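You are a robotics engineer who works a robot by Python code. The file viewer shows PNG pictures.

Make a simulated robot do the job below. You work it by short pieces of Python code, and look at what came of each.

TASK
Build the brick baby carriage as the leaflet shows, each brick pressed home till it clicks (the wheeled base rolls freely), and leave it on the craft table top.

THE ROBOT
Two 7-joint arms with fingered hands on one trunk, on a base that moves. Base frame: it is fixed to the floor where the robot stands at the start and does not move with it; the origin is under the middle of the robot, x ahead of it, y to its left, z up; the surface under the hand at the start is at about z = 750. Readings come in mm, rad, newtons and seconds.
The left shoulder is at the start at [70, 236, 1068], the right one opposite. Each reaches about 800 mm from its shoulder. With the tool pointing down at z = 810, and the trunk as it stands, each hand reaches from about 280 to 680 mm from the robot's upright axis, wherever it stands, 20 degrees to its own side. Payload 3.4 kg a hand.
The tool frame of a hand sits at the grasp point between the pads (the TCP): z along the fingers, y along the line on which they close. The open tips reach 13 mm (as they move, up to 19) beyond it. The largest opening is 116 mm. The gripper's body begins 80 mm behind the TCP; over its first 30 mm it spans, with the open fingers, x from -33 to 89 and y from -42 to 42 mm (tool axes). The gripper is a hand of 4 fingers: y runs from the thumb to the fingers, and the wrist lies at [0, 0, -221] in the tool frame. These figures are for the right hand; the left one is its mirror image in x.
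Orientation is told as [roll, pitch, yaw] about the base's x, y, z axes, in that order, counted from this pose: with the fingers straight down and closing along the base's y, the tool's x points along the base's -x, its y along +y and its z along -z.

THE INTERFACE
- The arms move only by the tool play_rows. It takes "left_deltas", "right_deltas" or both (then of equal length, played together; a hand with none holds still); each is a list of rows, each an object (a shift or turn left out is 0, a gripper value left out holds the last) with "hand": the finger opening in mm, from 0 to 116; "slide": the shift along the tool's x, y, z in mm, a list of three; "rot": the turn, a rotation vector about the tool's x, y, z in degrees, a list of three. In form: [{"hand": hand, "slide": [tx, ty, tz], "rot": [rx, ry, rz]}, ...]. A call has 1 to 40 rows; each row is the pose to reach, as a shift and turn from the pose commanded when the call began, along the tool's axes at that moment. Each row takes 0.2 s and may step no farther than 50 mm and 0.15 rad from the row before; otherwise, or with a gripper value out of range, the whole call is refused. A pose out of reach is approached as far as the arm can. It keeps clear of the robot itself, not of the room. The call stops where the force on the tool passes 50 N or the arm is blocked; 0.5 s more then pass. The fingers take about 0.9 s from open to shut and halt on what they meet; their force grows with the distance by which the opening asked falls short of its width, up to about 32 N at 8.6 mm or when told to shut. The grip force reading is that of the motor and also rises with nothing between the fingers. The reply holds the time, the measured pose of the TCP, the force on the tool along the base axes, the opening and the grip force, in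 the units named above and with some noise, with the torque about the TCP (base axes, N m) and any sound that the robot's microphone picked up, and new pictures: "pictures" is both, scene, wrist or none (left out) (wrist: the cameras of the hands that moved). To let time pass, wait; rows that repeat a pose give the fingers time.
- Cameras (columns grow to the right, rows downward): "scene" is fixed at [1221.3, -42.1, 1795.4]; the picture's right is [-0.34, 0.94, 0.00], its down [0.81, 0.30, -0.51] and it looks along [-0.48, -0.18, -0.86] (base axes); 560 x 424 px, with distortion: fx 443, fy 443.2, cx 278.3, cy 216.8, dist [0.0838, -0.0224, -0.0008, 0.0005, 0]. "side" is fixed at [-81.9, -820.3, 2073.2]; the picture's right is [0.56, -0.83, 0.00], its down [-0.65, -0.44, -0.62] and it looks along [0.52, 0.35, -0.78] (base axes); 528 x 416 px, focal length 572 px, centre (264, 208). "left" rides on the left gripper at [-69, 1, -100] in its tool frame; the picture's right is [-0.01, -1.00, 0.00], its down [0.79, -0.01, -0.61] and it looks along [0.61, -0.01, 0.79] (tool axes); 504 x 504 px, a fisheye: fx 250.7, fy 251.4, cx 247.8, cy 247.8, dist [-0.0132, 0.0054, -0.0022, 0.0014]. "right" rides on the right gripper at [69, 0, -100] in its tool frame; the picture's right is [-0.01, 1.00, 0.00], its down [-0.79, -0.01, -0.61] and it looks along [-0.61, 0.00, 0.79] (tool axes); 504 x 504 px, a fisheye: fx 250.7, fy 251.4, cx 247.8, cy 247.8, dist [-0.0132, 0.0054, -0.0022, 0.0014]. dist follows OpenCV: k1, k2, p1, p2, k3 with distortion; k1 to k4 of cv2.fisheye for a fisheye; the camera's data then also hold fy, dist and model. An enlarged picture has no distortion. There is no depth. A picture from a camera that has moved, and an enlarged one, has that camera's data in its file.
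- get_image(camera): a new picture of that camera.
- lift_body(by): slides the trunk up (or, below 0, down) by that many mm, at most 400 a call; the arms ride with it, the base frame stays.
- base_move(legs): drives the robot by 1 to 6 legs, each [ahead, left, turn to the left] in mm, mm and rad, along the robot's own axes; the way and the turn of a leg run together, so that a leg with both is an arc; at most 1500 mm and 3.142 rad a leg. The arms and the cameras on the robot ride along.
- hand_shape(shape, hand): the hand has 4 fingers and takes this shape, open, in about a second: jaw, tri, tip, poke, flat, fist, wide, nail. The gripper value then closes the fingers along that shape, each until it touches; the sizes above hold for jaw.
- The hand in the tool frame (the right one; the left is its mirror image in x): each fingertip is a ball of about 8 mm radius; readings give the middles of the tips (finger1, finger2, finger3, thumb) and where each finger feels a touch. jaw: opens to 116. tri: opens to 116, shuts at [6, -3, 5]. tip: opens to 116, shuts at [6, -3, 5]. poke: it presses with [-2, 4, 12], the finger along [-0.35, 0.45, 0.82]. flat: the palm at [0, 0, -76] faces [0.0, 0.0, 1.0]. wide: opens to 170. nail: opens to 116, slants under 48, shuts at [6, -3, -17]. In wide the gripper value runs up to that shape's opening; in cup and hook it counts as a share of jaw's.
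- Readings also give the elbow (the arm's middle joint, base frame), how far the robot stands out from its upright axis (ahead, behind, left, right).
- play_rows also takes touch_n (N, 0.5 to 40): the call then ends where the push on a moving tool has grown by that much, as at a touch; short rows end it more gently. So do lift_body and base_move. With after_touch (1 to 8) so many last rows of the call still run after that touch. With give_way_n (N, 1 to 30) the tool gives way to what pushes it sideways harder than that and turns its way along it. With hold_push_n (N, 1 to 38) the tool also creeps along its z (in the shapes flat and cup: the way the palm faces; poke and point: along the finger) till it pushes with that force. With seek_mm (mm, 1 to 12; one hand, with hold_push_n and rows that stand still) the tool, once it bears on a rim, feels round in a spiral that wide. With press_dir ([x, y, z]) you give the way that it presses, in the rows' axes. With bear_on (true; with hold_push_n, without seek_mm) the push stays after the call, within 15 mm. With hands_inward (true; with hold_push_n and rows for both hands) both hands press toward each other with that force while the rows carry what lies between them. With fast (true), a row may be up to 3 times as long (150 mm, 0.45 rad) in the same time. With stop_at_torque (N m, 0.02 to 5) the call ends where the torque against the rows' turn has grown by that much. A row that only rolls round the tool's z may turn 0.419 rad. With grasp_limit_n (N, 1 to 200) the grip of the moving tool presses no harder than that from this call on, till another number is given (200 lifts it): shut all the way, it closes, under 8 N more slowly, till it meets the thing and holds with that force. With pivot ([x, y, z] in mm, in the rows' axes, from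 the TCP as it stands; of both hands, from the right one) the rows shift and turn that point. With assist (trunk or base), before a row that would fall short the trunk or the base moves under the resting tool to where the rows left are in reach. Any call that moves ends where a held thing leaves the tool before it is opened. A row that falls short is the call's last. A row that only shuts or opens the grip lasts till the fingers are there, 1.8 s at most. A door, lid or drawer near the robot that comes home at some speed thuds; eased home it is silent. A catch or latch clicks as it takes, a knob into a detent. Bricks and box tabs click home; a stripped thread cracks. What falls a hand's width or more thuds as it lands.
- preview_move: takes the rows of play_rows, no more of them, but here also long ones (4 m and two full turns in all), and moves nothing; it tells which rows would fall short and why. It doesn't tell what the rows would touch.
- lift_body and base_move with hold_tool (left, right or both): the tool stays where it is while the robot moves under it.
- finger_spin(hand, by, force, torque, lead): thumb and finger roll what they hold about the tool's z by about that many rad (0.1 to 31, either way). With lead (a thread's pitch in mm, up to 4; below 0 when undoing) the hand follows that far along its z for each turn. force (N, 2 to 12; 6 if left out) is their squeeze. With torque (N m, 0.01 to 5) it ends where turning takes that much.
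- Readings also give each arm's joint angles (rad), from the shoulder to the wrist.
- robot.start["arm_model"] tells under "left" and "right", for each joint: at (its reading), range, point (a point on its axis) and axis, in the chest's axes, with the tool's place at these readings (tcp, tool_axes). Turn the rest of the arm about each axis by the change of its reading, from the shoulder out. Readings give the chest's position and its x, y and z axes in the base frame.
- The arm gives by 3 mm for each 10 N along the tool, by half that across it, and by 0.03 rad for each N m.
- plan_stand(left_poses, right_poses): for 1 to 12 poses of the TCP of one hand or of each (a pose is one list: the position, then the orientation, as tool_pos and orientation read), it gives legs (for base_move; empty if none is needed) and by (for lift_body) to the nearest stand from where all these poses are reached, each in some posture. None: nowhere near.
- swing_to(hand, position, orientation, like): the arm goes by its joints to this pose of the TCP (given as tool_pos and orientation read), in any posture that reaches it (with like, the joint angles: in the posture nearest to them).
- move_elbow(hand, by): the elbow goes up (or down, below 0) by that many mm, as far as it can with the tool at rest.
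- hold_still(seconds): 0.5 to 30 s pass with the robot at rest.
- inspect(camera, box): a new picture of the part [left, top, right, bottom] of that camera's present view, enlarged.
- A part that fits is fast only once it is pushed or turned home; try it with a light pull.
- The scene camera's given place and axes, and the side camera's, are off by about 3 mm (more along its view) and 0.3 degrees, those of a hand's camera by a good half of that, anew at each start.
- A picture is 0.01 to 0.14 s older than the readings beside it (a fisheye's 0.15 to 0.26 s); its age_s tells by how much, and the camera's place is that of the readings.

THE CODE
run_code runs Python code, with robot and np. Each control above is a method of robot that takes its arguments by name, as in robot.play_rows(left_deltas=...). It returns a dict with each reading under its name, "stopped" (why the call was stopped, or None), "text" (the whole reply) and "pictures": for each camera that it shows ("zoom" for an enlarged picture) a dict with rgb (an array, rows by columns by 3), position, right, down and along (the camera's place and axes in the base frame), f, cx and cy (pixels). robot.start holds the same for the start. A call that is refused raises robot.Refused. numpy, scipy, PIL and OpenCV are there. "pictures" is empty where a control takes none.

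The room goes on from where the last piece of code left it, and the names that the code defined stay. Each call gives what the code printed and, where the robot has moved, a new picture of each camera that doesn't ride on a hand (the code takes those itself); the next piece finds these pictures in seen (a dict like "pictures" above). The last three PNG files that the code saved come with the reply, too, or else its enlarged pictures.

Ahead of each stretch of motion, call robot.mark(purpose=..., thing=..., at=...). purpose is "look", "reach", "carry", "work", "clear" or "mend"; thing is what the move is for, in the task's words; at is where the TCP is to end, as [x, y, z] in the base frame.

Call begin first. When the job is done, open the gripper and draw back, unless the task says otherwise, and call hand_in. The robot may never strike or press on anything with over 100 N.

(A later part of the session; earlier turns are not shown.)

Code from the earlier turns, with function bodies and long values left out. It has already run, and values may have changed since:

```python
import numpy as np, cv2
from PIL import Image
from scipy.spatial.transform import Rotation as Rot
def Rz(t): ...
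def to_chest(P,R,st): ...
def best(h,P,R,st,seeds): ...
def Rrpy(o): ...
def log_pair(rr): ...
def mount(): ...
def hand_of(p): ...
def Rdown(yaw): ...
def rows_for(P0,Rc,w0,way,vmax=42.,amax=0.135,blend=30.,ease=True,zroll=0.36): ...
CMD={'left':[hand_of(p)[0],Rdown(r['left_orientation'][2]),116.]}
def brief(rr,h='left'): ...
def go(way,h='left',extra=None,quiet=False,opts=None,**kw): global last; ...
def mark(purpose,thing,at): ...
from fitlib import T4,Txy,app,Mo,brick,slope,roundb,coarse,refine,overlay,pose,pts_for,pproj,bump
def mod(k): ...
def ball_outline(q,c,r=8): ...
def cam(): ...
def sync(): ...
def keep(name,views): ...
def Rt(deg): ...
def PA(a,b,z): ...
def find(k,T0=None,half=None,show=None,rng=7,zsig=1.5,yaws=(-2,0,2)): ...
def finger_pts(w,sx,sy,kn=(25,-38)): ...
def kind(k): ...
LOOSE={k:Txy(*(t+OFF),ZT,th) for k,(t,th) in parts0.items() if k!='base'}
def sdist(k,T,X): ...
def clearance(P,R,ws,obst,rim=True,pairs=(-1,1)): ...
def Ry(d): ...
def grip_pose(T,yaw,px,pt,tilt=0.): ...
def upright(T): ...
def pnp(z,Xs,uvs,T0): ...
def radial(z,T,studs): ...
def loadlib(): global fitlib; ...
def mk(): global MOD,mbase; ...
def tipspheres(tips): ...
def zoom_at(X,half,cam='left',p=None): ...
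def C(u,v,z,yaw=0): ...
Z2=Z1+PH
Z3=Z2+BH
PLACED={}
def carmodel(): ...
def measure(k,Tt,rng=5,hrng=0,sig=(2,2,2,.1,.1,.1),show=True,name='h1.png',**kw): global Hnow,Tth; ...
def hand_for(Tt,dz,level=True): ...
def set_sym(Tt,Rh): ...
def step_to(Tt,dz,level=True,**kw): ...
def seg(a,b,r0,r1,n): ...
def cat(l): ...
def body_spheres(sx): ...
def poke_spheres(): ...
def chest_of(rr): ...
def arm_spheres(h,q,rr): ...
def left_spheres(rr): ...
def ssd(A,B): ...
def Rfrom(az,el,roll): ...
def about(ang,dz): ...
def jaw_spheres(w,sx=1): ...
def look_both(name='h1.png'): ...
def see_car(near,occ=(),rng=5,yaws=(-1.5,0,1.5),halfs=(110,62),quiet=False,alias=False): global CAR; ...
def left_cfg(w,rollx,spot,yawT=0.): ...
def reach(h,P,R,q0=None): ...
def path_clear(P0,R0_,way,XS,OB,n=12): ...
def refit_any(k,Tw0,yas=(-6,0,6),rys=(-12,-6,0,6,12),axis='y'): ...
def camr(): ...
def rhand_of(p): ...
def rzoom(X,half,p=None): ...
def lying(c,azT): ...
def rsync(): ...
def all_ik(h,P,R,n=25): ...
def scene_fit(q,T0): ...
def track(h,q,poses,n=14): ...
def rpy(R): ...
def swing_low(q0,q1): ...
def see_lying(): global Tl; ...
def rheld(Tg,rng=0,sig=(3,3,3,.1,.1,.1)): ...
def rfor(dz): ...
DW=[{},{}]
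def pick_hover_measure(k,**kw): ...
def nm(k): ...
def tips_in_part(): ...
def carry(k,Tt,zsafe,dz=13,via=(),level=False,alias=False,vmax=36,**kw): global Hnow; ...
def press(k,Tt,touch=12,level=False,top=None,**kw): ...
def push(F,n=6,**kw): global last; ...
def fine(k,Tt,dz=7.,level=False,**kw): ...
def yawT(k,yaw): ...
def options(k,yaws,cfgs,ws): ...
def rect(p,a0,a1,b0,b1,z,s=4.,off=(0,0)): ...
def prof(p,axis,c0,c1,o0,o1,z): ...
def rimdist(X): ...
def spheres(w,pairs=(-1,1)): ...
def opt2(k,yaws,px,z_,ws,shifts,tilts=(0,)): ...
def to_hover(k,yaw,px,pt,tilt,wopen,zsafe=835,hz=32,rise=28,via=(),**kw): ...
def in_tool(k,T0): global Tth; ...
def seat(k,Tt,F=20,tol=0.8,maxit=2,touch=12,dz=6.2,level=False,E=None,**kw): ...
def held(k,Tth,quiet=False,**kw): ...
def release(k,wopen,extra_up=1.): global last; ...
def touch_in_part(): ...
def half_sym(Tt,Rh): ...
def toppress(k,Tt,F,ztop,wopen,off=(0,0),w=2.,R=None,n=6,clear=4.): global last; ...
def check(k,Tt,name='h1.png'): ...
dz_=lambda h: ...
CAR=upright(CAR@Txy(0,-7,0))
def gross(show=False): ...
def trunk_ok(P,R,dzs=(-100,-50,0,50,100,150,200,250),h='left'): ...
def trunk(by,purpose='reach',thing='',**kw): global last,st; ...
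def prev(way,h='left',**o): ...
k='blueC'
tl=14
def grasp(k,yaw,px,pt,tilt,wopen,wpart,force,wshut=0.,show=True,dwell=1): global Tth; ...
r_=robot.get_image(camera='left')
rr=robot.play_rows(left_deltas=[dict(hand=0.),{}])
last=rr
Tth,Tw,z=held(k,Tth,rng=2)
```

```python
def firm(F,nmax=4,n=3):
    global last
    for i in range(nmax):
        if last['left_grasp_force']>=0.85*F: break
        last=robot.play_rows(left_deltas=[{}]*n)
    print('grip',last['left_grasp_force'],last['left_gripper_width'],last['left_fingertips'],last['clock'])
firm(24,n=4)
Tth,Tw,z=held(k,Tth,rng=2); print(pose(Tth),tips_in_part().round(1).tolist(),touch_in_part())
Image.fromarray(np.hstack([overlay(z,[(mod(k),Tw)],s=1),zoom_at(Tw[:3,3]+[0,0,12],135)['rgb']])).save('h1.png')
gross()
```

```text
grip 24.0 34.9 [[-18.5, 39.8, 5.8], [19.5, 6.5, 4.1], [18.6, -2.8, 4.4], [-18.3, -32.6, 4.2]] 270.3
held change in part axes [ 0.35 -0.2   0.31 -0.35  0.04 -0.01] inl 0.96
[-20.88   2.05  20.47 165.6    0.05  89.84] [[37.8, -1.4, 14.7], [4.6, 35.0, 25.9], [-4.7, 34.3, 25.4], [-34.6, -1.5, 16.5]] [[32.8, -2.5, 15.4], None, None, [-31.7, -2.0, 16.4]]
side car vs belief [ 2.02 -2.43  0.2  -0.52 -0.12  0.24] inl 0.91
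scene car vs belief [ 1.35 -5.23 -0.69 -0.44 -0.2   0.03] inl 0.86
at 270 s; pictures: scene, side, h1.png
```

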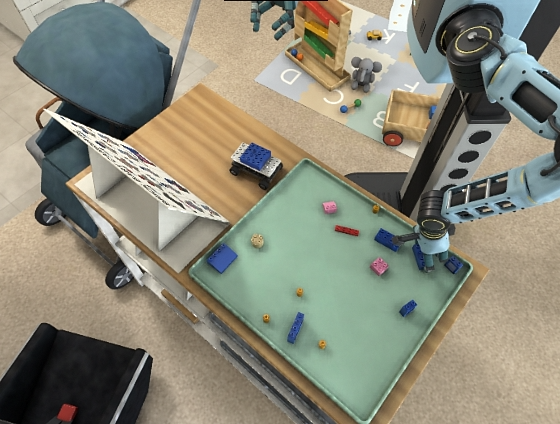

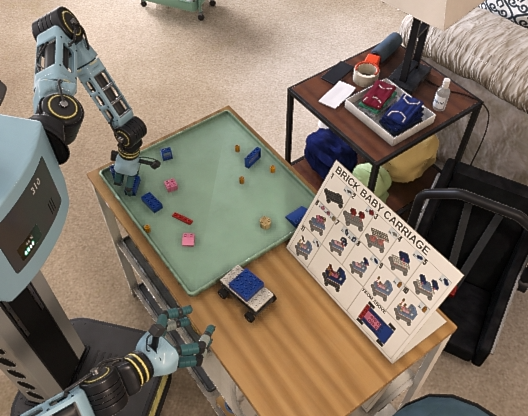

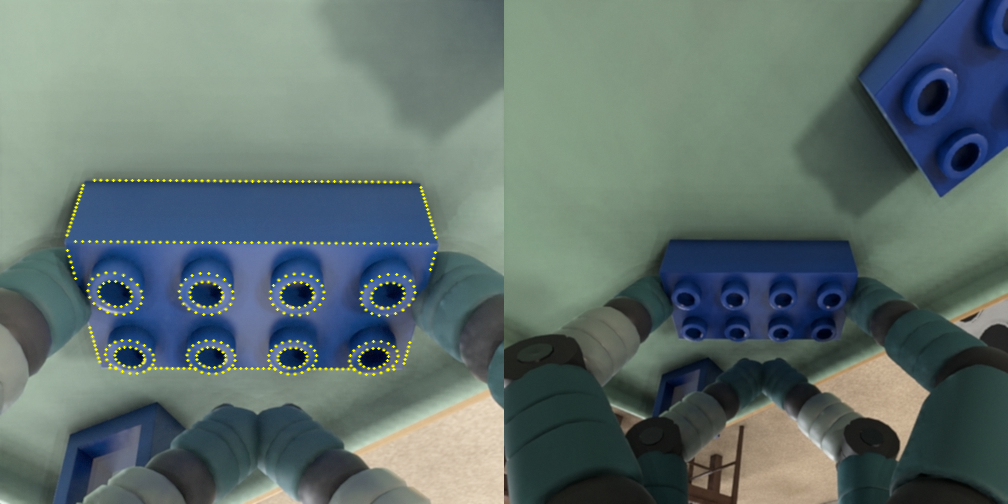

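```python
Tt=half_sym(C(112,32,Z2,90),Rt(-80)); Trel=np.linalg.inv(C(112,32,Z2,90))@Tt
Toff=C(119,32,Z2,90)@Trel
P,R=sync(); Hnow=T4(P,R); G,RG=hand_for(Toff,13,True); Rm=(Rot.from_matrix(R)*Rot.from_rotvec(0.45*Rot.from_matrix(R.T@RG).as_rotvec())).as_matrix()
E=carry(k,Toff,zsafe=826,dz=13,level=True,via=[(PA(625,150,846),Rm,None)])
E=np.linalg.inv(CAR@Tt)@Hnow@Tth; print(pose(E))
```

```text
stopped=None | clock=274.7 | tool_pos=[523.0, -299.3, 845.7] | orientation=[0.0, 0.245, -1.745] | force=[-0.2, -0.2, -0.3] | wrist_torque=[-0.01, -0.01, 0.01] | gripper_width=34.8 | grasp_force=23.6 | fingertips=[[-18.5, 39.8, 5.8], [19.5, 6.5, 4.1], [19.0, -3.5, 4.0], [-18.3, -32.6, 4.2]]
   >> left_mean force: [0.25, -0.18, -0.42] / left_touch: [[-19.3, 35.9, 5.0], -, -, [-18.5, -27.5, 3.4]] / right_mean force: [-0.09, -0.09, 0.12] / left joints allow a turn about the tool's z of: [1.745, -4.189]
   rows 18 cam-hand [ 522.31 -296.88  843.91] off cmd [1.72 2.49 0.33] rot(deg) [-0.13 -0.2   0.18] q [1.342, 0.634, -1.716, 1.541, -1.658, 1.513, -1.171] chest z 1208.7
held change in part axes [ 0.63 -0.06  0.14  0.33  0.53  0.21] inl 0.93
car [ 512.33 -363.7   748.19   -0.74    0.25   80.02] moved [ 5.62 -1.01  0.05] inl [0.91] n 1090 sd [0.16 0.23 0.11]
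ERR part vs place (x,y,z,rx,ry,rz) [ 1.92 -3.08 13.53  0.34  1.    0.35]
[ 1.92  3.92 13.53  0.34  1.    0.35]
at 275 s; pictures: scene, side, h1.png
```

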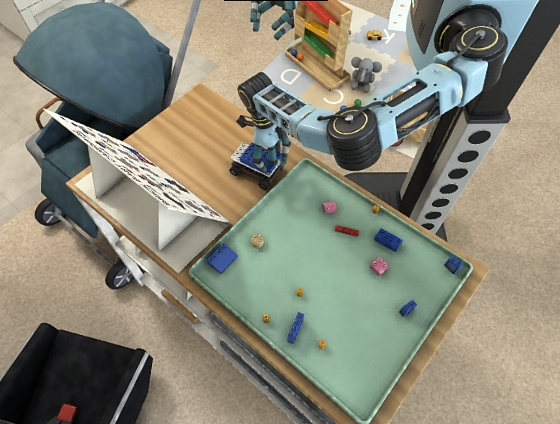

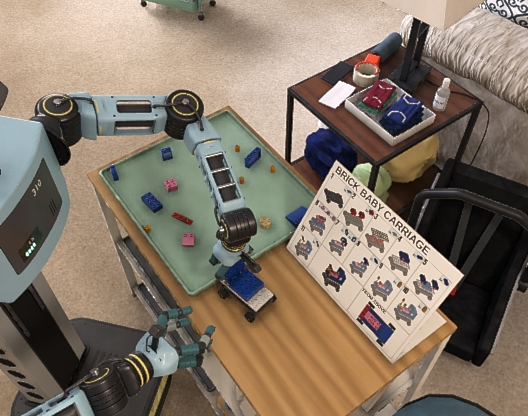

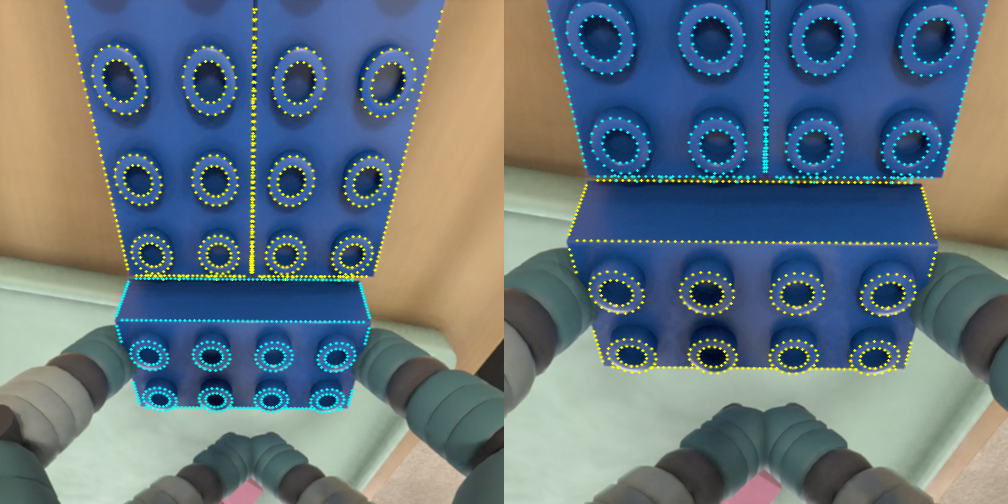

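```python
Tb=C(112.3,32,Z2,90)@Trel
ck=seat(k,Tb,F=29,dz=6.5,level=True)
print(touch_in_part())
```

```text
held change in part axes [-0.02 -0.41  0.19 -0.52  0.03  0.02] inl 0.87
car [ 512.08 -364.66  748.96   -0.46    0.51   80.09] moved [-1.    0.06  0.77] inl [0.96] n 974 sd [0.19 0.22 0.1 ]
ERR part vs place (x,y,z,rx,ry,rz) [-0.75 -0.17  8.17 -0.34 -0.01 -0.21]
stopped=stopped in row 9 (left hand): the force on the tool changed by as much as was asked; the commanded pose now lies on the row's line, as far along as the tool got | clock=278.1 | tool_pos=[519.2, -304.2, 834.1] | orientation=[0.019, 0.236, -1.748] | force=[0.3, -0.9, 3.0] | wrist_torque=[-0.05, 0.05, 0.05] | gripper_width=34.7 | grasp_force=23.6 | fingertips=[[-18.5, 39.8, 5.8], [19.5, 6.5, 4.1], [19.0, -3.5, 4.0], [-18.3, -32.6, 4.2]]
   >> left_touch: [[-18.1, 36.7, 4.5], -, -, [-19.3, -28.2, 4.0]] / left joints allow a turn about the tool's z of: [1.745, -4.189] / stopped in row 9 (left hand): the force on the tool changed by as much as was asked; the commanded pose now lies on the row's line, as far along as the tool got
   rows 9 cam-hand [ 520.26 -301.83  831.  ] off cmd [ 0.4  -1.31  5.32] rot(deg) [-0.52 -0.15 -0.15] q [1.325, 0.604, -1.726, 1.511, -1.688, 1.491, -1.168] chest z 1208.6
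stopped=None | clock=279.7 | tool_pos=[519.1, -306.0, 827.7] | orientation=[0.021, 0.227, -1.747] | force=[1.1, -0.9, 25.5] | wrist_torque=[-0.42, -0.05, 0.02] | gripper_width=34.2 | grasp_force=23.9 | fingertips=[[-19.8, 40.4, 3.9], [19.5, 6.5, 4.1], [19.0, -3.5, 4.0], [-19.1, -31.8, 3.2]]
   >> left_mean force: [0.57, -0.19, 17.33] / left_touch: [[-19.0, 36.1, 3.8], -, -, [-19.3, -26.8, 3.0]] / right_mean force: [0.03, 0.14, -0.11] / left joints allow a turn about the tool's z of: [1.745, -4.189] / heard: click
held change in part axes [ 1.12 -0.09  2.41  1.    0.1  -0.01] inl 0.83
car [ 511.94 -368.31  748.63   -0.4     0.26   80.03] moved [-3.61 -0.48 -0.36] inl [0.96] n 853 sd [0.18 0.21 0.09]
ERR part vs place (x,y,z,rx,ry,rz) [-0.07 -0.14 -0.17 -0.25 -0.21  0.02]
tips in part [[36.4, -2.5, 14.0], [2.7, 35.9, 22.7], [-7.3, 35.5, 22.6], [-35.8, -1.6, 14.1]] CLICK
[[32.1, -1.8, 14.2], None, None, [-30.8, -1.9, 14.3]]
at 280 s; pictures: scene, side, h1.png
```

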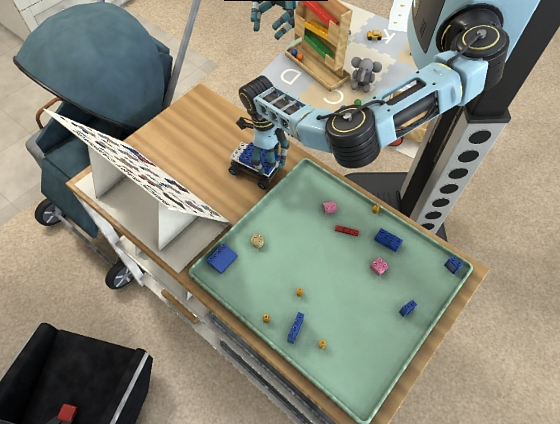

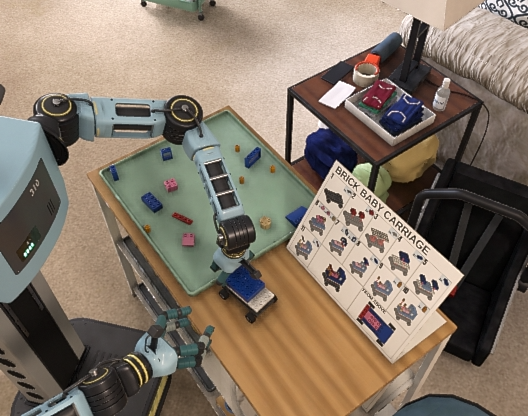

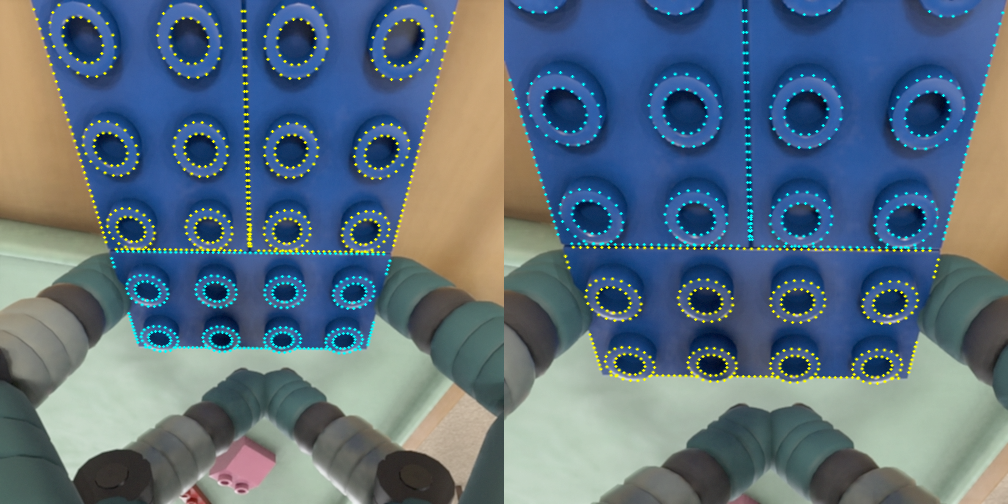

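```python
release(k,82.)
PLACED[k]=C(112,32,Z2,90); mcar=carmodel(); del LOOSE[k]
k='blueB'; tl=10
G,RG=grip_pose(LOOSE[k],270,-19,[0,-1.5,16.5],tl)
P,R=CMD['left'][:2]
def Rmid(R,RG,s): return (Rot.from_matrix(R)*Rot.from_rotvec(s*Rot.from_matrix(R.T@RG).as_rotvec())).as_matrix()
way=[(P+[0,0,30],R,82.),(PA(620,110,850),Rmid(R,RG,.62),82.),(G+[0,0,40],RG,82.),(G+[0,0,30],RG,82.)]
t=prev(way,blend=14); print(t)
if t.startswith('every'):
    mark('reach',nm(k),G); rr=go(way,extra=DW,opts=dict(blend=14))
    T,z=pick_hover_measure(k)
    Image.fromarray(np.hstack([overlay(z,[(mod(k),T)],s=1),cam()['rgb']])).save('h1.png')
    opt2(k,(270,),-19,16.5,(82,64,40,20),(0,),(tl,)); gross()
```

```text
released [0.2, 0.3, 0.1] 83.9 None []
every row is in reach
stopped=None | clock=285.3 | tool_pos=[595.3, 45.5, 812.6] | orientation=[0.021, 0.183, -0.245] | force=[-0.3, 0.5, -0.1] | wrist_torque=[-0.02, 0.01, -0.01] | gripper_width=80.8 | grasp_force=0.0 | fingertips=[[-18.6, 48.2, 5.1], [19.5, 49.7, 5.5], [19.1, -48.9, 4.7], [-19.4, -49.5, 4.0]]
   >> left_mean force: [0.07, -0.04, -0.34] / right_mean force: [-0.08, -0.09, -0.06] / left joints allow a turn about the tool's z of: [2.793, -3.491]
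   rows 15 cam-hand [593.39  46.18 811.47] off cmd [-0.14 -1.64  3.75] rot(deg) [ 1.3   0.16 -0.19] q [1.077, 2.035, -1.998, 2.398, -1.916, 0.89, -0.216] chest z 1207.9
blueB [609.37  41.14 753.01   0.11   0.11  75.92] inl 0.96 sd [0.08 0.06 0.14] shift [-0.02 -2.75  0.01]
blueB yaw 270 table 6 t10 s0: 19.3 or4
side car vs belief [ 0.57 -1.08 -0.28 -0.19 -0.12  0.1 ] inl 0.91
scene car vs belief [ 0.11 -3.94 -1.14 -0.13 -0.34 -0.04] inl 0.88
at 285 s; pictures: scene, side, h1.png
```

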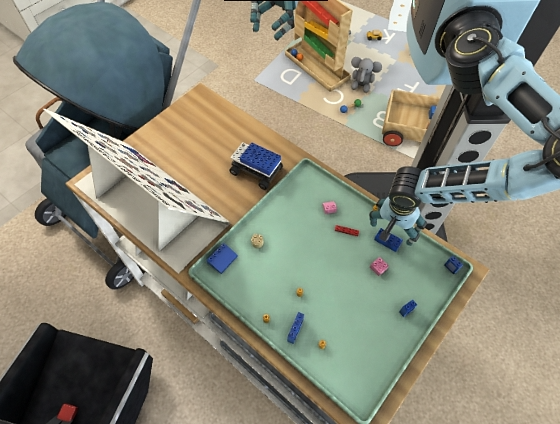

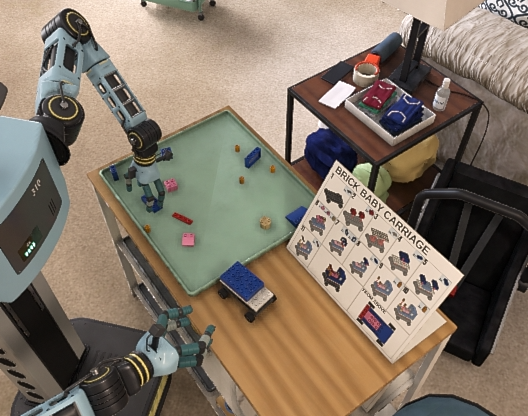

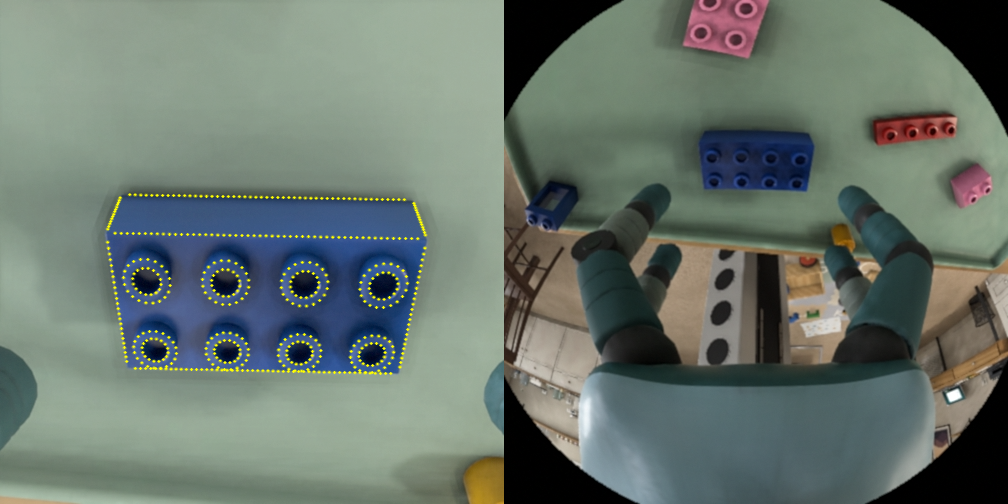

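```python
rr=grasp(k,270,-19,[0,-1.5,16.5],tl,82.,64.,24,dwell=0,show=False)
firm(24,n=4)
Tth,Tw,z=held(k,Tth,rng=2); print(pose(Tth),tips_in_part().round(1).tolist(),touch_in_part())
Tt=half_sym(C(16,32,Z2,90),Rt(100)); Trel=np.linalg.inv(C(16,32,Z2,90))@Tt
Toff=C(9,32,Z2,90)@Trel
tc=touch_in_part()
if last['left_grasp_force']>20 and tc[0] and tc[3]:
    P,R=sync(); Hnow=T4(P,R); G,RG=hand_for(Toff,13,True)
    E=carry(k,Toff,zsafe=850,dz=13,level=True,via=[(PA(625,110,850),Rmid(R,RG,.3),None),(PA(605,-60,876),Rmid(R,RG,.7),None)])
    E=np.linalg.inv(CAR@Tt)@Hnow@Tth; print(pose(E))
```

```text
stopped=None | clock=287.9 | tool_pos=[596.1, 47.3, 777.5] | orientation=[0.001, 0.172, -0.243] | force=[0.3, 0.3, -0.3] | wrist_torque=[0.0, 0.01, 0.01] | gripper_width=55.7 | grasp_force=0.0 | fingertips=[[-19.3, 40.3, 5.5], [19.3, 30.4, 5.0], [19.2, -30.3, 4.0], [-19.5, -39.0, 4.2]]
   >> left_mean force: [-0.07, 0.19, -0.32] / left_touch: [[-19.0, 32.1, 5.0], -, -, [-19.3, -31.3, 5.1]] / right_mean force: [0.0, 0.23, 0.0] / left joints allow a turn about the tool's z of: [2.967, -3.316]
   rows 7 cam-hand [592.58  47.02 775.66] off cmd [-0.94  1.91 -2.08] rot(deg) [ 0.12 -0.23  0.27] q [1.061, 1.929, -2.091, 2.313, -2.011, 0.764, -0.138] chest z 1207.9
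held change in part axes [-0.19 -0.79  1.01  0.33  0.32 -0.32] inl 0.9
tips in part [[40.4, -0.6, 15.2], [30.3, 37.3, 22.1], [-30.4, 36.7, 22.7], [-38.9, -1.5, 16.0]] touch [[32.2, -0.4, 15.7], None, None, [-31.2, -1.1, 15.2]]
grip 23.9 35.8 [[-18.6, 38.3, 5.1], [17.7, 3.9, 3.0], [19.0, -6.3, 4.2], [-18.8, -35.6, 3.5]] 290.3
held change in part axes [ 0.78 -0.22  0.56 -0.27  0.28  0.24] inl 0.9
[-21.12   0.58  19.8  170.06  -0.57  90.17] [[37.6, -0.0, 15.3], [3.0, 35.3, 23.3], [-7.2, 36.8, 22.2], [-36.3, -0.6, 16.1]] [[32.4, 0.0, 14.9], None, None, [-30.8, -0.6, 15.6]]
stopped=None | clock=295.1 | tool_pos=[501.0, -439.2, 845.9] | orientation=[0.002, 0.184, 1.396] | force=[-0.6, 0.1, -0.4] | wrist_torque=[0.02, 0.03, -0.04] | gripper_width=35.4 | grasp_force=23.7 | fingertips=[[-18.6, 38.3, 5.1], [17.7, 3.9, 3.0], [19.0, -6.3, 4.2], [-18.8, -35.6, 3.5]]
   >> left_mean force: [0.12, -0.33, -0.29] / left_touch: [[-18.8, 33.2, 5.0], -, -, [-18.6, -29.5, 2.6]] / right_mean force: [-0.05, 0.09, 0.07] / left joints allow a turn about the tool's z of: [4.887, -1.047]
   rows 19 cam-hand [ 501.37 -440.59  845.49] off cmd [ 1.69 -1.38  2.78] rot(deg) [-0.39  0.14 -0.33] q [1.342, 0.48, -1.679, 1.297, -1.777, 1.134, 1.908] chest z 1208.6
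held change in part axes [-0.12 -0.05 -0.22  0.21  0.03 -0.  ] inl 0.91
car [ 514.06 -369.64  747.64   -0.49    0.06   79.69] moved [-0.95 -2.31 -1.01] inl [0.88] n 1167 sd [0.13 0.17 0.1 ]
ERR part vs place (x,y,z,rx,ry,rz) [-0.25 -0.01 16.62  0.83 -0.13  0.01]
[-0.25  6.99 16.62  0.83 -0.13  0.01]
at 295 s; pictures: scene, side, h1.png
```

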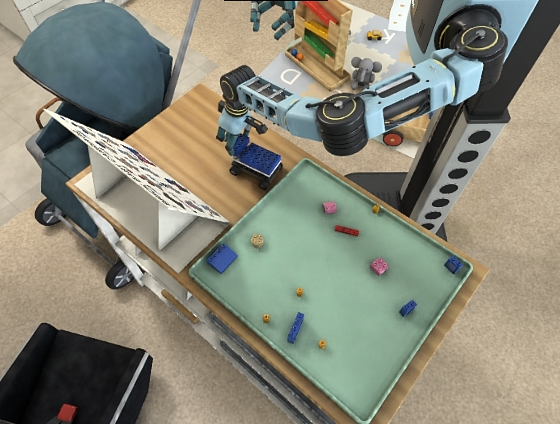

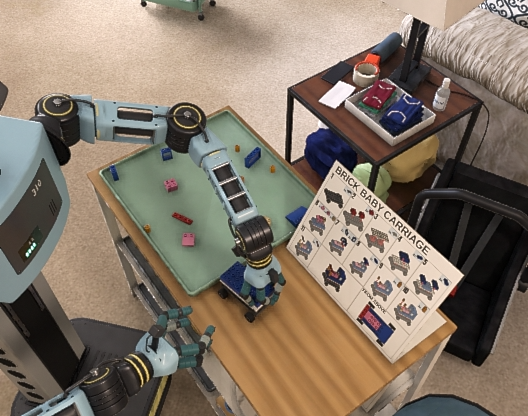

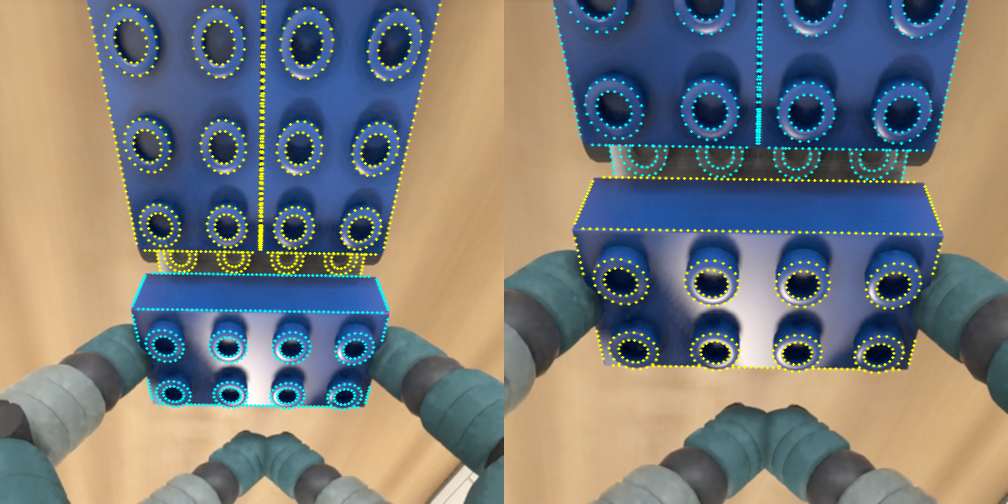

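```python
Tb=C(15.7,32,Z2,90)@Trel
ck=seat(k,Tb,F=29,dz=6.0,level=True)
print(touch_in_part())
```

```text
held change in part axes [-0.01 -0.19  0.15 -0.2  -0.03  0.01] inl 0.83
car [ 515.35 -370.3   747.33   -1.22   -0.11   80.04] moved [-0.42 -1.38 -0.33] inl [0.89] n 1019 sd [0.17 0.29 0.11]
ERR part vs place (x,y,z,rx,ry,rz) [-0.16 -0.31  8.68  0.11 -0.65 -0.19]
stopped=stopped in row 10 (left hand): the force on the tool changed by as much as was asked; the commanded pose now lies on the row's line, as far along as the tool got | clock=298.9 | tool_pos=[503.5, -432.6, 831.4] | orientation=[-0.006, 0.165, 1.394] | force=[0.0, 0.0, 2.7] | wrist_torque=[0.02, -0.02, 0.0] | gripper_width=35.4 | grasp_force=24.3 | fingertips=[[-19.4, 37.8, 4.6], [17.7, 3.9, 3.0], [19.0, -6.3, 4.2], [-18.8, -35.6, 3.5]]
   >> left_touch: [[-18.7, 32.7, 4.1], -, -, [-19.7, -30.3, 3.9]] / left joints allow a turn about the tool's z of: [4.887, -1.047] / stopped in row 10 (left hand): the force on the tool changed by as much as was asked; the commanded pose now lies on the row's line, as far along as the tool got
   rows 10 cam-hand [ 502.75 -435.27  830.42] off cmd [-0.27 -0.04  7.42] rot(deg) [ 0.37  0.03 -0.17] q [1.321, 0.469, -1.691, 1.281, -1.791, 1.131, 1.911] chest z 1208.5
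stopped=None | clock=300.5 | tool_pos=[502.4, -432.9, 826.4] | orientation=[-0.008, 0.161, 1.396] | force=[1.4, 0.0, 26.4] | wrist_torque=[0.47, -0.05, -0.02] | gripper_width=35.9 | grasp_force=24.1 | fingertips=[[-18.9, 36.4, 3.1], [17.7, 3.9, 3.0], [19.0, -6.3, 4.2], [-18.8, -35.6, 3.5]]
   >> left_mean force: [1.26, -0.23, 17.34] / left_touch: [[-19.1, 32.5, 3.8], -, -, [-19.1, -31.0, 3.9]] / right_mean force: [0.06, 0.03, -0.01] / left joints allow a turn about the tool's z of: [4.887, -1.047] / heard: click
held change in part axes [-0.38 -0.18  2.18  0.6  -0.3   0.05] inl 0.79
car [ 513.48 -369.93  747.5     0.06    0.09   79.81] moved [0.04 1.9  0.21] inl [0.91] n 924 sd [0.17 0.24 0.1 ]
ERR part vs place (x,y,z,rx,ry,rz) [-0.35 -0.33 -0.28 -0.09  0.76  0.13]
tips in part [[36.2, -0.1, 14.9], [3.7, 36.0, 20.8], [-6.5, 37.5, 19.7], [-35.8, 0.0, 14.2]] CLICK
[[32.3, -0.2, 14.2], None, None, [-31.2, -0.2, 13.7]]
at 301 s; pictures: scene, side, h1.png
```

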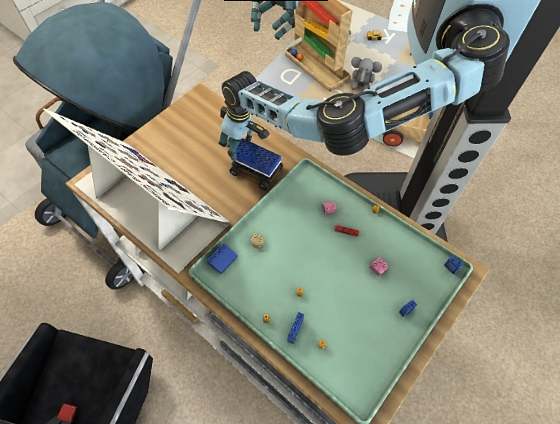

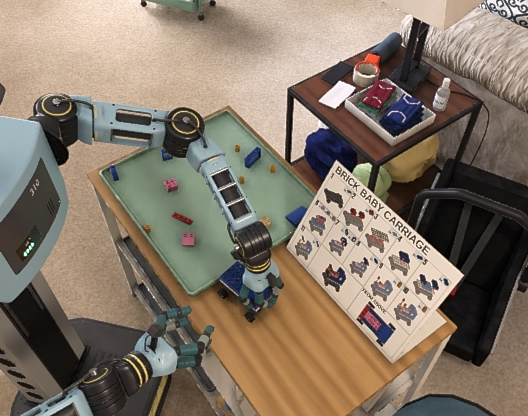

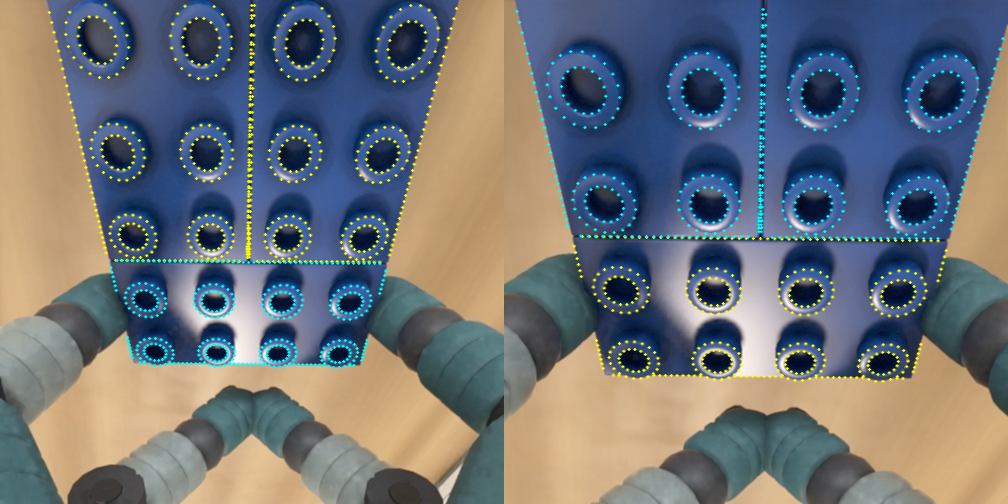

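```python
release(k,80.)
PLACED[k]=C(16,32,Z2,90); mcar=carmodel(); del LOOSE[k]
X=mod('pslope').X; print(X.min(0),X.max(0)); s=X[np.abs(np.abs(X[:,1])-np.abs(X[:,1]).max())<0.05]; print(sorted({(round(float(a)),round(float(b))) for a,b in s[:,[0,2]] if b>1})[::3])
opt2('pslope',(0,180),-19,16.5,(50,32,0),(3,),(0,10))
opt2('pink',(0,90,180,270),-19,16.5,(50,32,0),(0,),(0,10))
opt2('tan',(0,90,180,270),-19,16.5,(50,32,0),(0,),(0,10))
```

```text
released [-0.5, 0.0, -0.6] 80.7 None []
[-15.8 -15.8   0. ] [15.8  15.8  23.55]
[(-14, 5), (-12, 7), (-9, 10), (-7, 13), (-4, 15), (-1, 18), (4, 19), (8, 19), (12, 19), (16, 2), (16, 5), (16, 9), (16, 13), (16, 16)]
pslope yaw 0 table 52 t0 s3: 29.8 rim | t10 s3: 32.3 rim
pslope yaw 180 table -128 t0 s3: 17.5 rplate | t10 s3: 21.2 rplate
pink yaw 0 table -10 t0 s0: 50.8 win2A | t10 s0: 49.2 win2A
pink yaw 90 table 80 t0 s0: 51.8 rplate | t10 s0: 53.8 rplate
pink yaw 180 table 170 t0 s0: 46.7 win2A | t10 s0: 49.9 win2A
pink yaw 270 table -100 t0 s0: 61.9 win2A | t10 s0: 65.5 win2A
tan yaw 0 table 23 t0 s0: 18.2 rim | t10 s0: 20.9 rim
tan yaw 90 table 113 t0 s0: 5.4 roof | t10 s0: 9.2 roof
tan yaw 180 table -157 t0 s0: 5.1 roof | t10 s0: 7.5 roof
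tan yaw 270 table -67 t0 s0: 30.2 roof | t10 s0: 27.7 roof
at 302 s; pictures: scene, side
```

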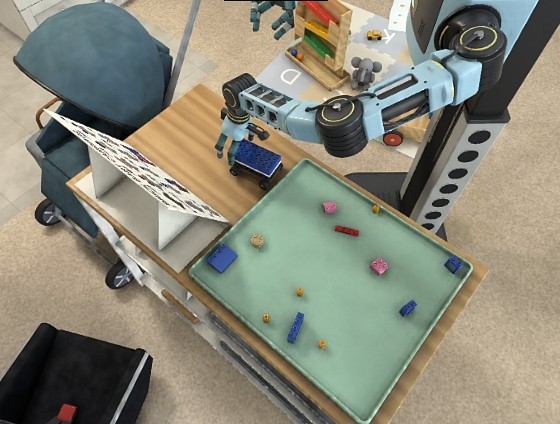

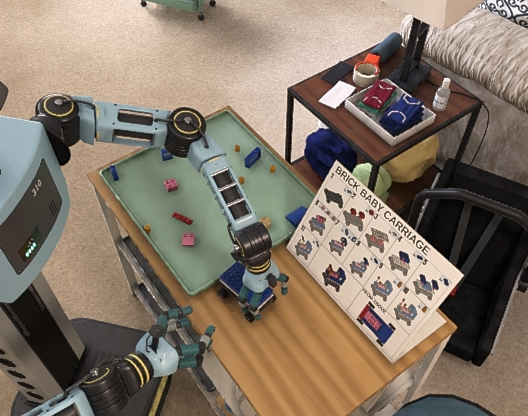

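```python
k='pslope'; tl=10
def hover(k,yaw,pt,tl,wopen,rise,via=(),px=-19,hz=30,top=42,chk=(0,),w_rise=None,**fk):
    G,RG=grip_pose(LOOSE[k],yaw,px,pt,tl); P,R=CMD['left'][:2]
    way=[(P+[0,0,rise],R,w_rise or CMD['left'][2])]+[(p_,Rmid(R,RG,s_),wopen if w_ is None else w_) for p_,s_,w_ in via]+[(G+[0,0,top],RG,wopen),(G+[0,0,hz],RG,wopen)]
    t=prev(way,blend=14)
    if not t.startswith('every'): print(t); return False
    mark('reach',nm(k),G); rr=go(way,extra=DW,opts=dict(blend=14))
    T,z=pick_hover_measure(k,**fk)
    Image.fromarray(np.hstack([overlay(z,[(mod(k),T)],s=1),cam()['rgb']])).save('h1.png')
    ob={n:T_ for n,T_ in LOOSE.items() if n!=k}; G,RG=grip_pose(LOOSE[k],yaw,px,pt,tl)
    print('clear',[(w,float(c[0]),c[1]) for w in (wopen,)+tuple(chk) for c in [clearance(G,RG,(w,),ob)]]); gross(); return True
hover(k,0,[3.5,0,16.5],tl,50.,36,via=[(PA(600,-70,864),.6,None)],chk=(32,0))
```

```text
stopped=None | clock=305.1 | tool_pos=[549.3, -132.5, 804.2] | orientation=[-0.004, 0.173, 0.562] | force=[1.2, 0.7, -0.4] | wrist_torque=[0.02, 0.01, 0.03] | gripper_width=49.9 | grasp_force=0.0 | fingertips=[[-18.6, 33.0, 5.2], [19.0, 34.0, 5.3], [19.4, -33.0, 5.7], [-19.3, -33.1, 3.9]]
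   >> left_mean force: [-0.15, -0.29, -0.22] / right_mean force: [0.22, 0.27, 0.05] / left joints allow a turn about the tool's z of: [4.014, -1.745]
   rows 12 cam-hand [ 547.12 -135.39  801.98] off cmd [-3.08  2.04 -5.74] rot(deg) [-0.17 -0.16  0.46] q [1.152, 1.45, -1.862, 2.267, -2.032, 0.923, 1.126] chest z 1209.0
pslope [ 563.37 -134.37  753.11    0.      0.21   30.67] inl 0.77 sd [0.12 0.1  0.27] shift [ 0.98 -4.49  0.11]
clear [(50.0, 34.8, 'rim'), (32, 41.1, 'rim'), (0, 48.5, 'rplate')]
side car vs belief [ 2.99  0.02 -0.36 -0.66  0.03  0.47] inl 0.92
scene car vs belief [ 1.67 -1.79 -0.74 -0.6  -0.19  0.3 ] inl 0.87
at 305 s; pictures: scene, side, h1.png
```

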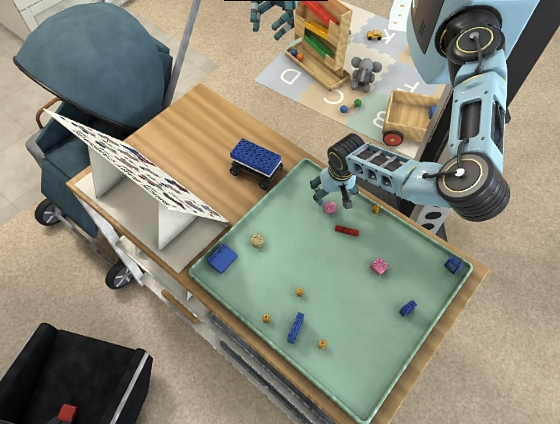

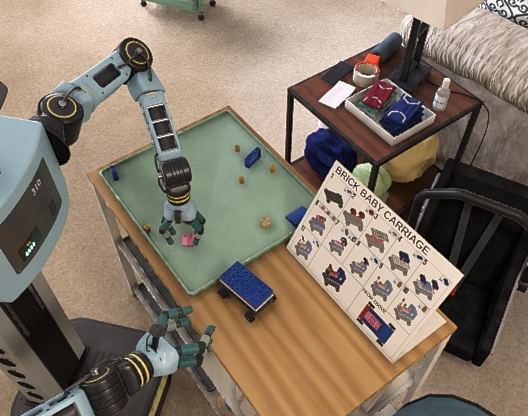

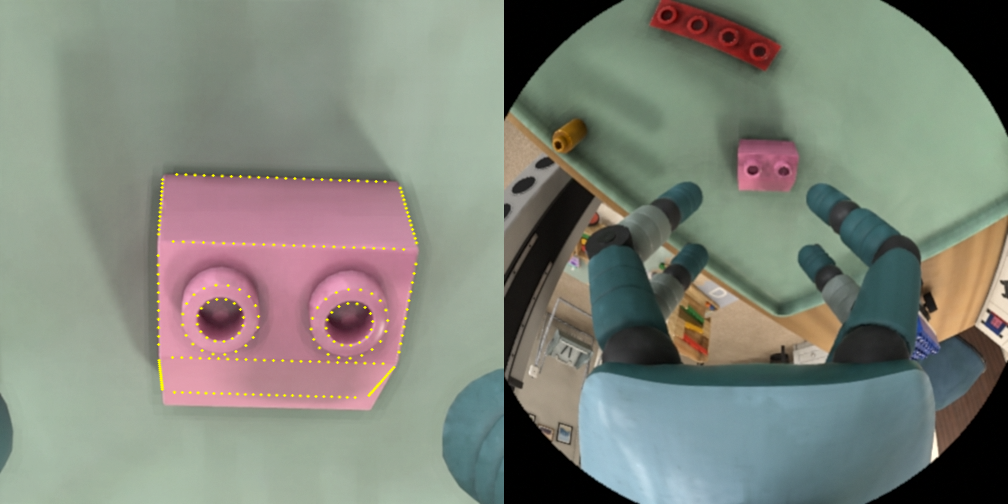

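```python
rr=grasp(k,0,-19,[3.5,0,17],tl,50.,32.,20,dwell=0,show=False)
firm(20,n=3)
Tth,Tw,z=held(k,Tth,rng=2); print(pose(Tth),tips_in_part().round(1).tolist(),touch_in_part())
Image.fromarray(overlay(z,[(mod(k),Tw)],s=1)).save('h0.png')
Tt=C(32,32,Z3)
tc=touch_in_part()
if last['left_grasp_force']>15 and tc[0] and tc[3]:
    P,R=sync(); Hnow=T4(P,R); G,RG=hand_for(Tt,13,True)
    E=carry(k,Tt,zsafe=846,dz=13,level=True,via=[(PA(590,-30,866),Rmid(R,RG,.5),None)])
```

```text
stopped=None | clock=307.9 | tool_pos=[552.3, -140.7, 779.5] | orientation=[-0.001, 0.175, 0.53] | force=[-0.6, 0.3, 0.4] | wrist_torque=[0.0, -0.02, 0.01] | gripper_width=26.8 | grasp_force=0.1 | fingertips=[[-18.9, 23.0, 3.5], [19.8, 15.5, 5.1], [18.8, -13.6, 4.7], [-19.2, -23.6, 3.5]]
   >> left_mean force: [0.04, 0.12, -0.21] / right_mean force: [0.0, 0.01, -0.03] / left joints allow a turn about the tool's z of: [4.189, -1.92]
   rows 6 cam-hand [ 550.54 -142.24  778.39] off cmd [-0.5  -0.55  0.06] rot(deg) [ 0.07  0.07 -0.46] q [1.161, 1.37, -1.925, 2.168, -2.037, 0.864, 1.093] chest z 1210.8
held change in part axes [ 2.35 -1.26  1.06  0.2   0.83  0.62] inl 0.77
tips in part [[1.3, 24.3, 17.4], [-37.2, 17.2, 22.0], [-36.5, -11.9, 22.3], [1.1, -22.3, 17.5]] touch []
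grip 20.4 18.8 [[-18.8, 20.1, 4.1], [18.7, 6.0, 4.5], [18.7, -4.9, 3.6], [-18.8, -22.6, 4.0]] 309.1
held change in part axes [ 0.12 -0.31 -0.23 -0.47 -1.02  0.4 ] inl 0.71
[-20.79  -1.57  21.11 179.55  10.19 178.97] [[1.4, 21.6, 17.2], [-35.8, 8.1, 23.4], [-35.8, -2.8, 24.2], [0.7, -21.1, 17.1]] [[1.5, 16.7, 17.6], None, None, [0.9, -14.9, 17.1]]
stopped=None | clock=312.6 | tool_pos=[505.7, -416.4, 862.8] | orientation=[0.006, 0.179, 1.384] | force=[0.2, 0.7, -0.2] | wrist_torque=[0.0, -0.01, 0.03] | gripper_width=19.1 | grasp_force=20.1 | fingertips=[[-18.8, 20.1, 4.1], [18.7, 6.0, 4.5], [18.7, -4.9, 3.6], [-19.3, -20.4, 4.2]]
   >> left_mean force: [0.26, -0.3, -0.32] / left_touch: [[-19.2, 14.6, 3.9], -, -, [-18.4, -16.7, 4.5]] / right_mean force: [0.03, 0.15, 0.09] / left joints allow a turn about the tool's z of: [4.887, -1.047]
   rows 13 cam-hand [ 505.52 -419.19  862.42] off cmd [ 2.22 -1.81  0.58] rot(deg) [-0.13  0.12  0.27] q [1.361, 0.574, -1.669, 1.44, -1.782, 1.166, 1.936] chest z 1209.2
held change in part axes [ 0.14 -0.31  0.49 -0.59  0.34  0.04] inl 0.78
car [ 514.33 -369.26  748.26   -0.66    0.21   80.02] moved [ 0.81 -0.71  0.77] inl [0.85] n 1502 sd [0.14 0.17 0.08]
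ERR part vs place (x,y,z,rx,ry,rz) [-2.3  -3.01 13.15  0.23  0.38  0.1 ]
at 313 s; pictures: scene, side, h0.png, h1.png
```

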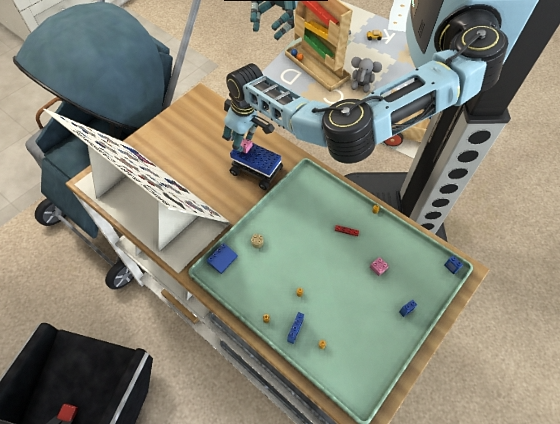

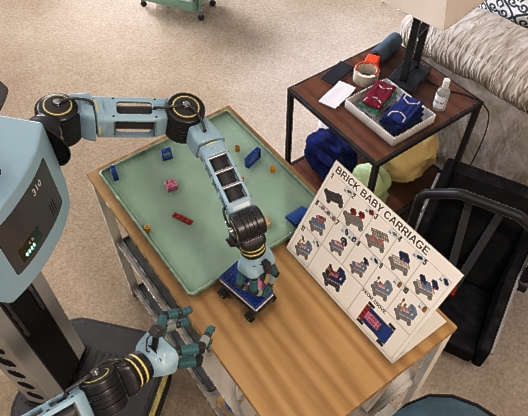

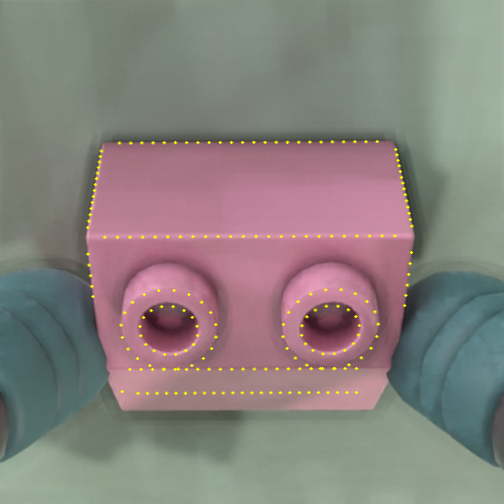

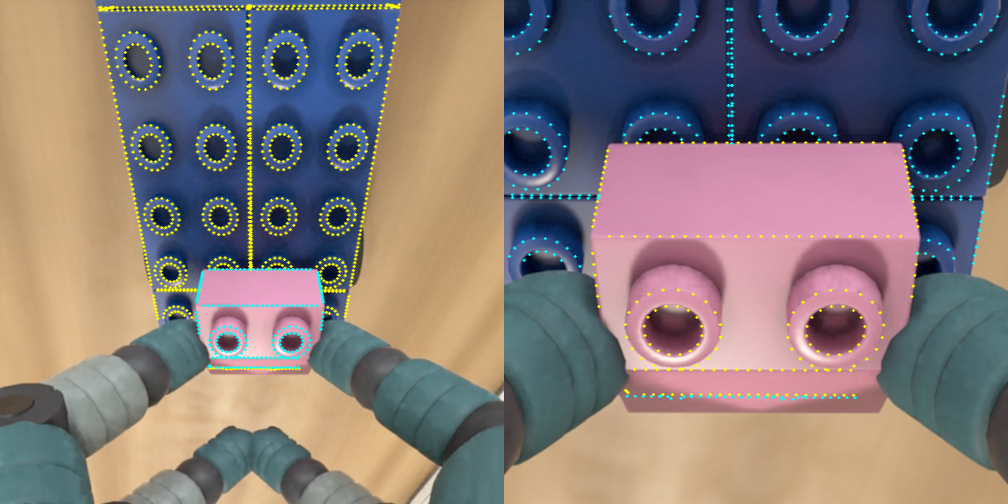

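```python
ck=seat(k,Tt,F=20,dz=6.0,level=True,touch=14)
print(touch_in_part())
```

```text
held change in part axes [0.08 0.   0.3  0.01 0.53 0.06] inl 0.86
car [ 512.67 -370.57  746.68   -0.54    0.     79.98] moved [-1.58  1.42 -1.57] inl [0.88] n 1524 sd [0.12 0.13 0.08]
ERR part vs place (x,y,z,rx,ry,rz) [ 1.16 -1.96  7.96 -0.21  0.78  0.21]
held change in part axes [ 0.01 -0.01  0.01 -0.07 -0.08  0.07] inl 0.87
car [ 512.97 -369.64  746.76   -0.59   -0.05   79.97] moved [ 0.97 -0.13  0.08] inl [0.9] n 1435 sd [0.12 0.14 0.09]
ERR part vs place (x,y,z,rx,ry,rz) [ 0.42  0.04  6.06  0.08  0.28 -0.19]
stopped=None | clock=316.1 | tool_pos=[502.6, -413.7, 847.7] | orientation=[0.0, 0.151, 1.383] | force=[-0.2, -1.0, 9.1] | wrist_torque=[0.19, -0.03, 0.06] | gripper_width=19.1 | grasp_force=20.1 | fingertips=[[-18.8, 20.1, 4.1], [18.7, 6.0, 4.5], [18.7, -4.9, 3.6], [-17.5, -20.5, 2.8]]
   >> left_touch: [[-18.9, 14.2, 4.1], -, -, [-18.0, -17.5, 4.1]] / left joints allow a turn about the tool's z of: [4.887, -1.047] / heard: click
   rows 8 cam-hand [ 502.38 -417.03  847.67] off cmd [0.8  0.68 5.72] rot(deg) [ 0.55 -0.32  0.35] q [1.34, 0.539, -1.679, 1.391, -1.784, 1.169, 1.929] chest z 1208.6
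held change in part axes [-0.74 -0.15  0.96 -0.1   1.15 -0.76] inl 0.88
car [ 513.94 -368.96  748.48   -0.62   -0.18   79.93] moved [ 0.84 -0.86  1.71] inl [0.92] n 1371 sd [0.12 0.13 0.09]
ERR part vs place (x,y,z,rx,ry,rz) [-0.31 -0.05  0.21 -0.28  0.68 -0.37]
tips in part [[1.2, 21.8, 15.8], [-36.1, 7.9, 20.5], [-36.0, -3.0, 21.2], [-0.2, -18.8, 16.5]] CLICK
[[1.2, 15.9, 15.6], None, None, [0.1, -15.8, 15.2]]
at 316 s; pictures: scene, side, h1.png
```

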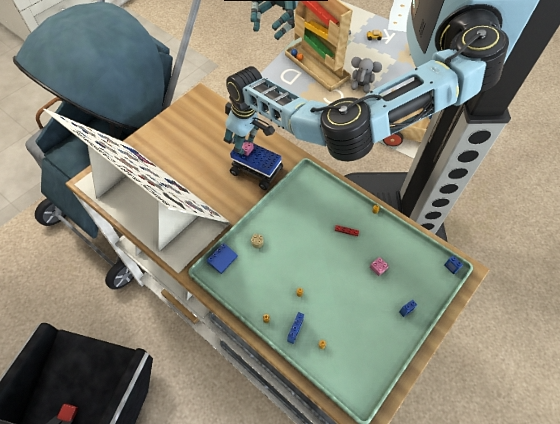

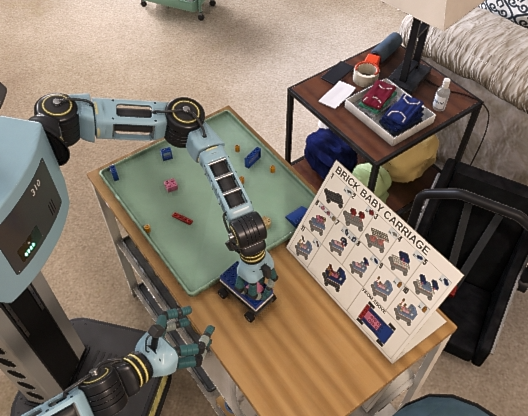

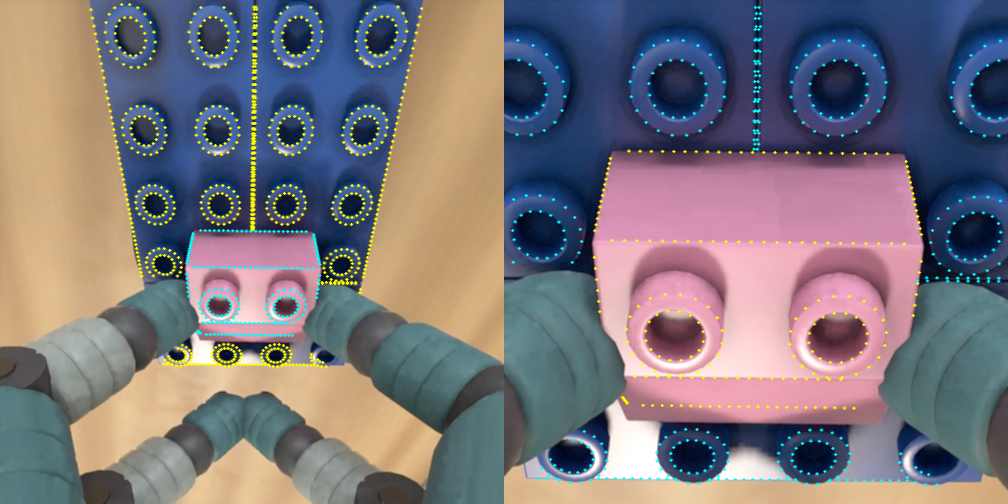

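```python
release(k,50.)
PLACED[k]=C(32,32,Z3); mcar=carmodel(); del LOOSE[k]
k='pink'; tl=10
hover(k,0,[0,0,17],tl,50.,34,via=[(PA(620,-40,880),.35,None),(PA(640,170,845),.8,None)],chk=(32,0))
```

```text
released [-0.1, 0.3, -0.1] 50.1 None []
stopped=None | clock=322.8 | tool_pos=[677.4, 49.6, 805.7] | orientation=[-0.006, 0.173, -0.524] | force=[0.8, 0.0, 0.6] | wrist_torque=[0.03, 0.04, 0.0] | gripper_width=50.1 | grasp_force=0.1 | fingertips=[[-18.9, 33.4, 4.6], [19.1, 33.5, 5.6], [19.4, -33.4, 4.8], [-19.6, -32.8, 5.1]]
   >> left_mean force: [-0.16, 0.39, -0.27] / right_mean force: [0.07, -0.06, -0.12] / left joints allow a turn about the tool's z of: [2.094, -3.84]
   rows 19 cam-hand [674.35  51.16 804.36] off cmd [-1.8   3.2  -3.86] rot(deg) [-0.36  0.06 -0.08] q [1.166, 2.005, -1.97, 2.136, -1.709, 0.946, -0.773] chest z 1207.3
pink [690.54  38.13 754.61  -0.03   0.15 -30.26] inl 0.94 sd [0.11 0.08 0.19] shift [-1.06 -0.92  1.61]
clear [(50.0, 51.3, 'win2A'), (32, 56.3, 'win2A'), (0, 66.2, 'win2A')]
side car vs belief [ 1.64  0.59 -0.67  0.04  0.34  0.36] inl 0.89
scene car vs belief [ 0.91 -1.94 -1.08  0.08  0.08  0.17] inl 0.85
at 323 s; pictures: scene, side, h1.png
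```

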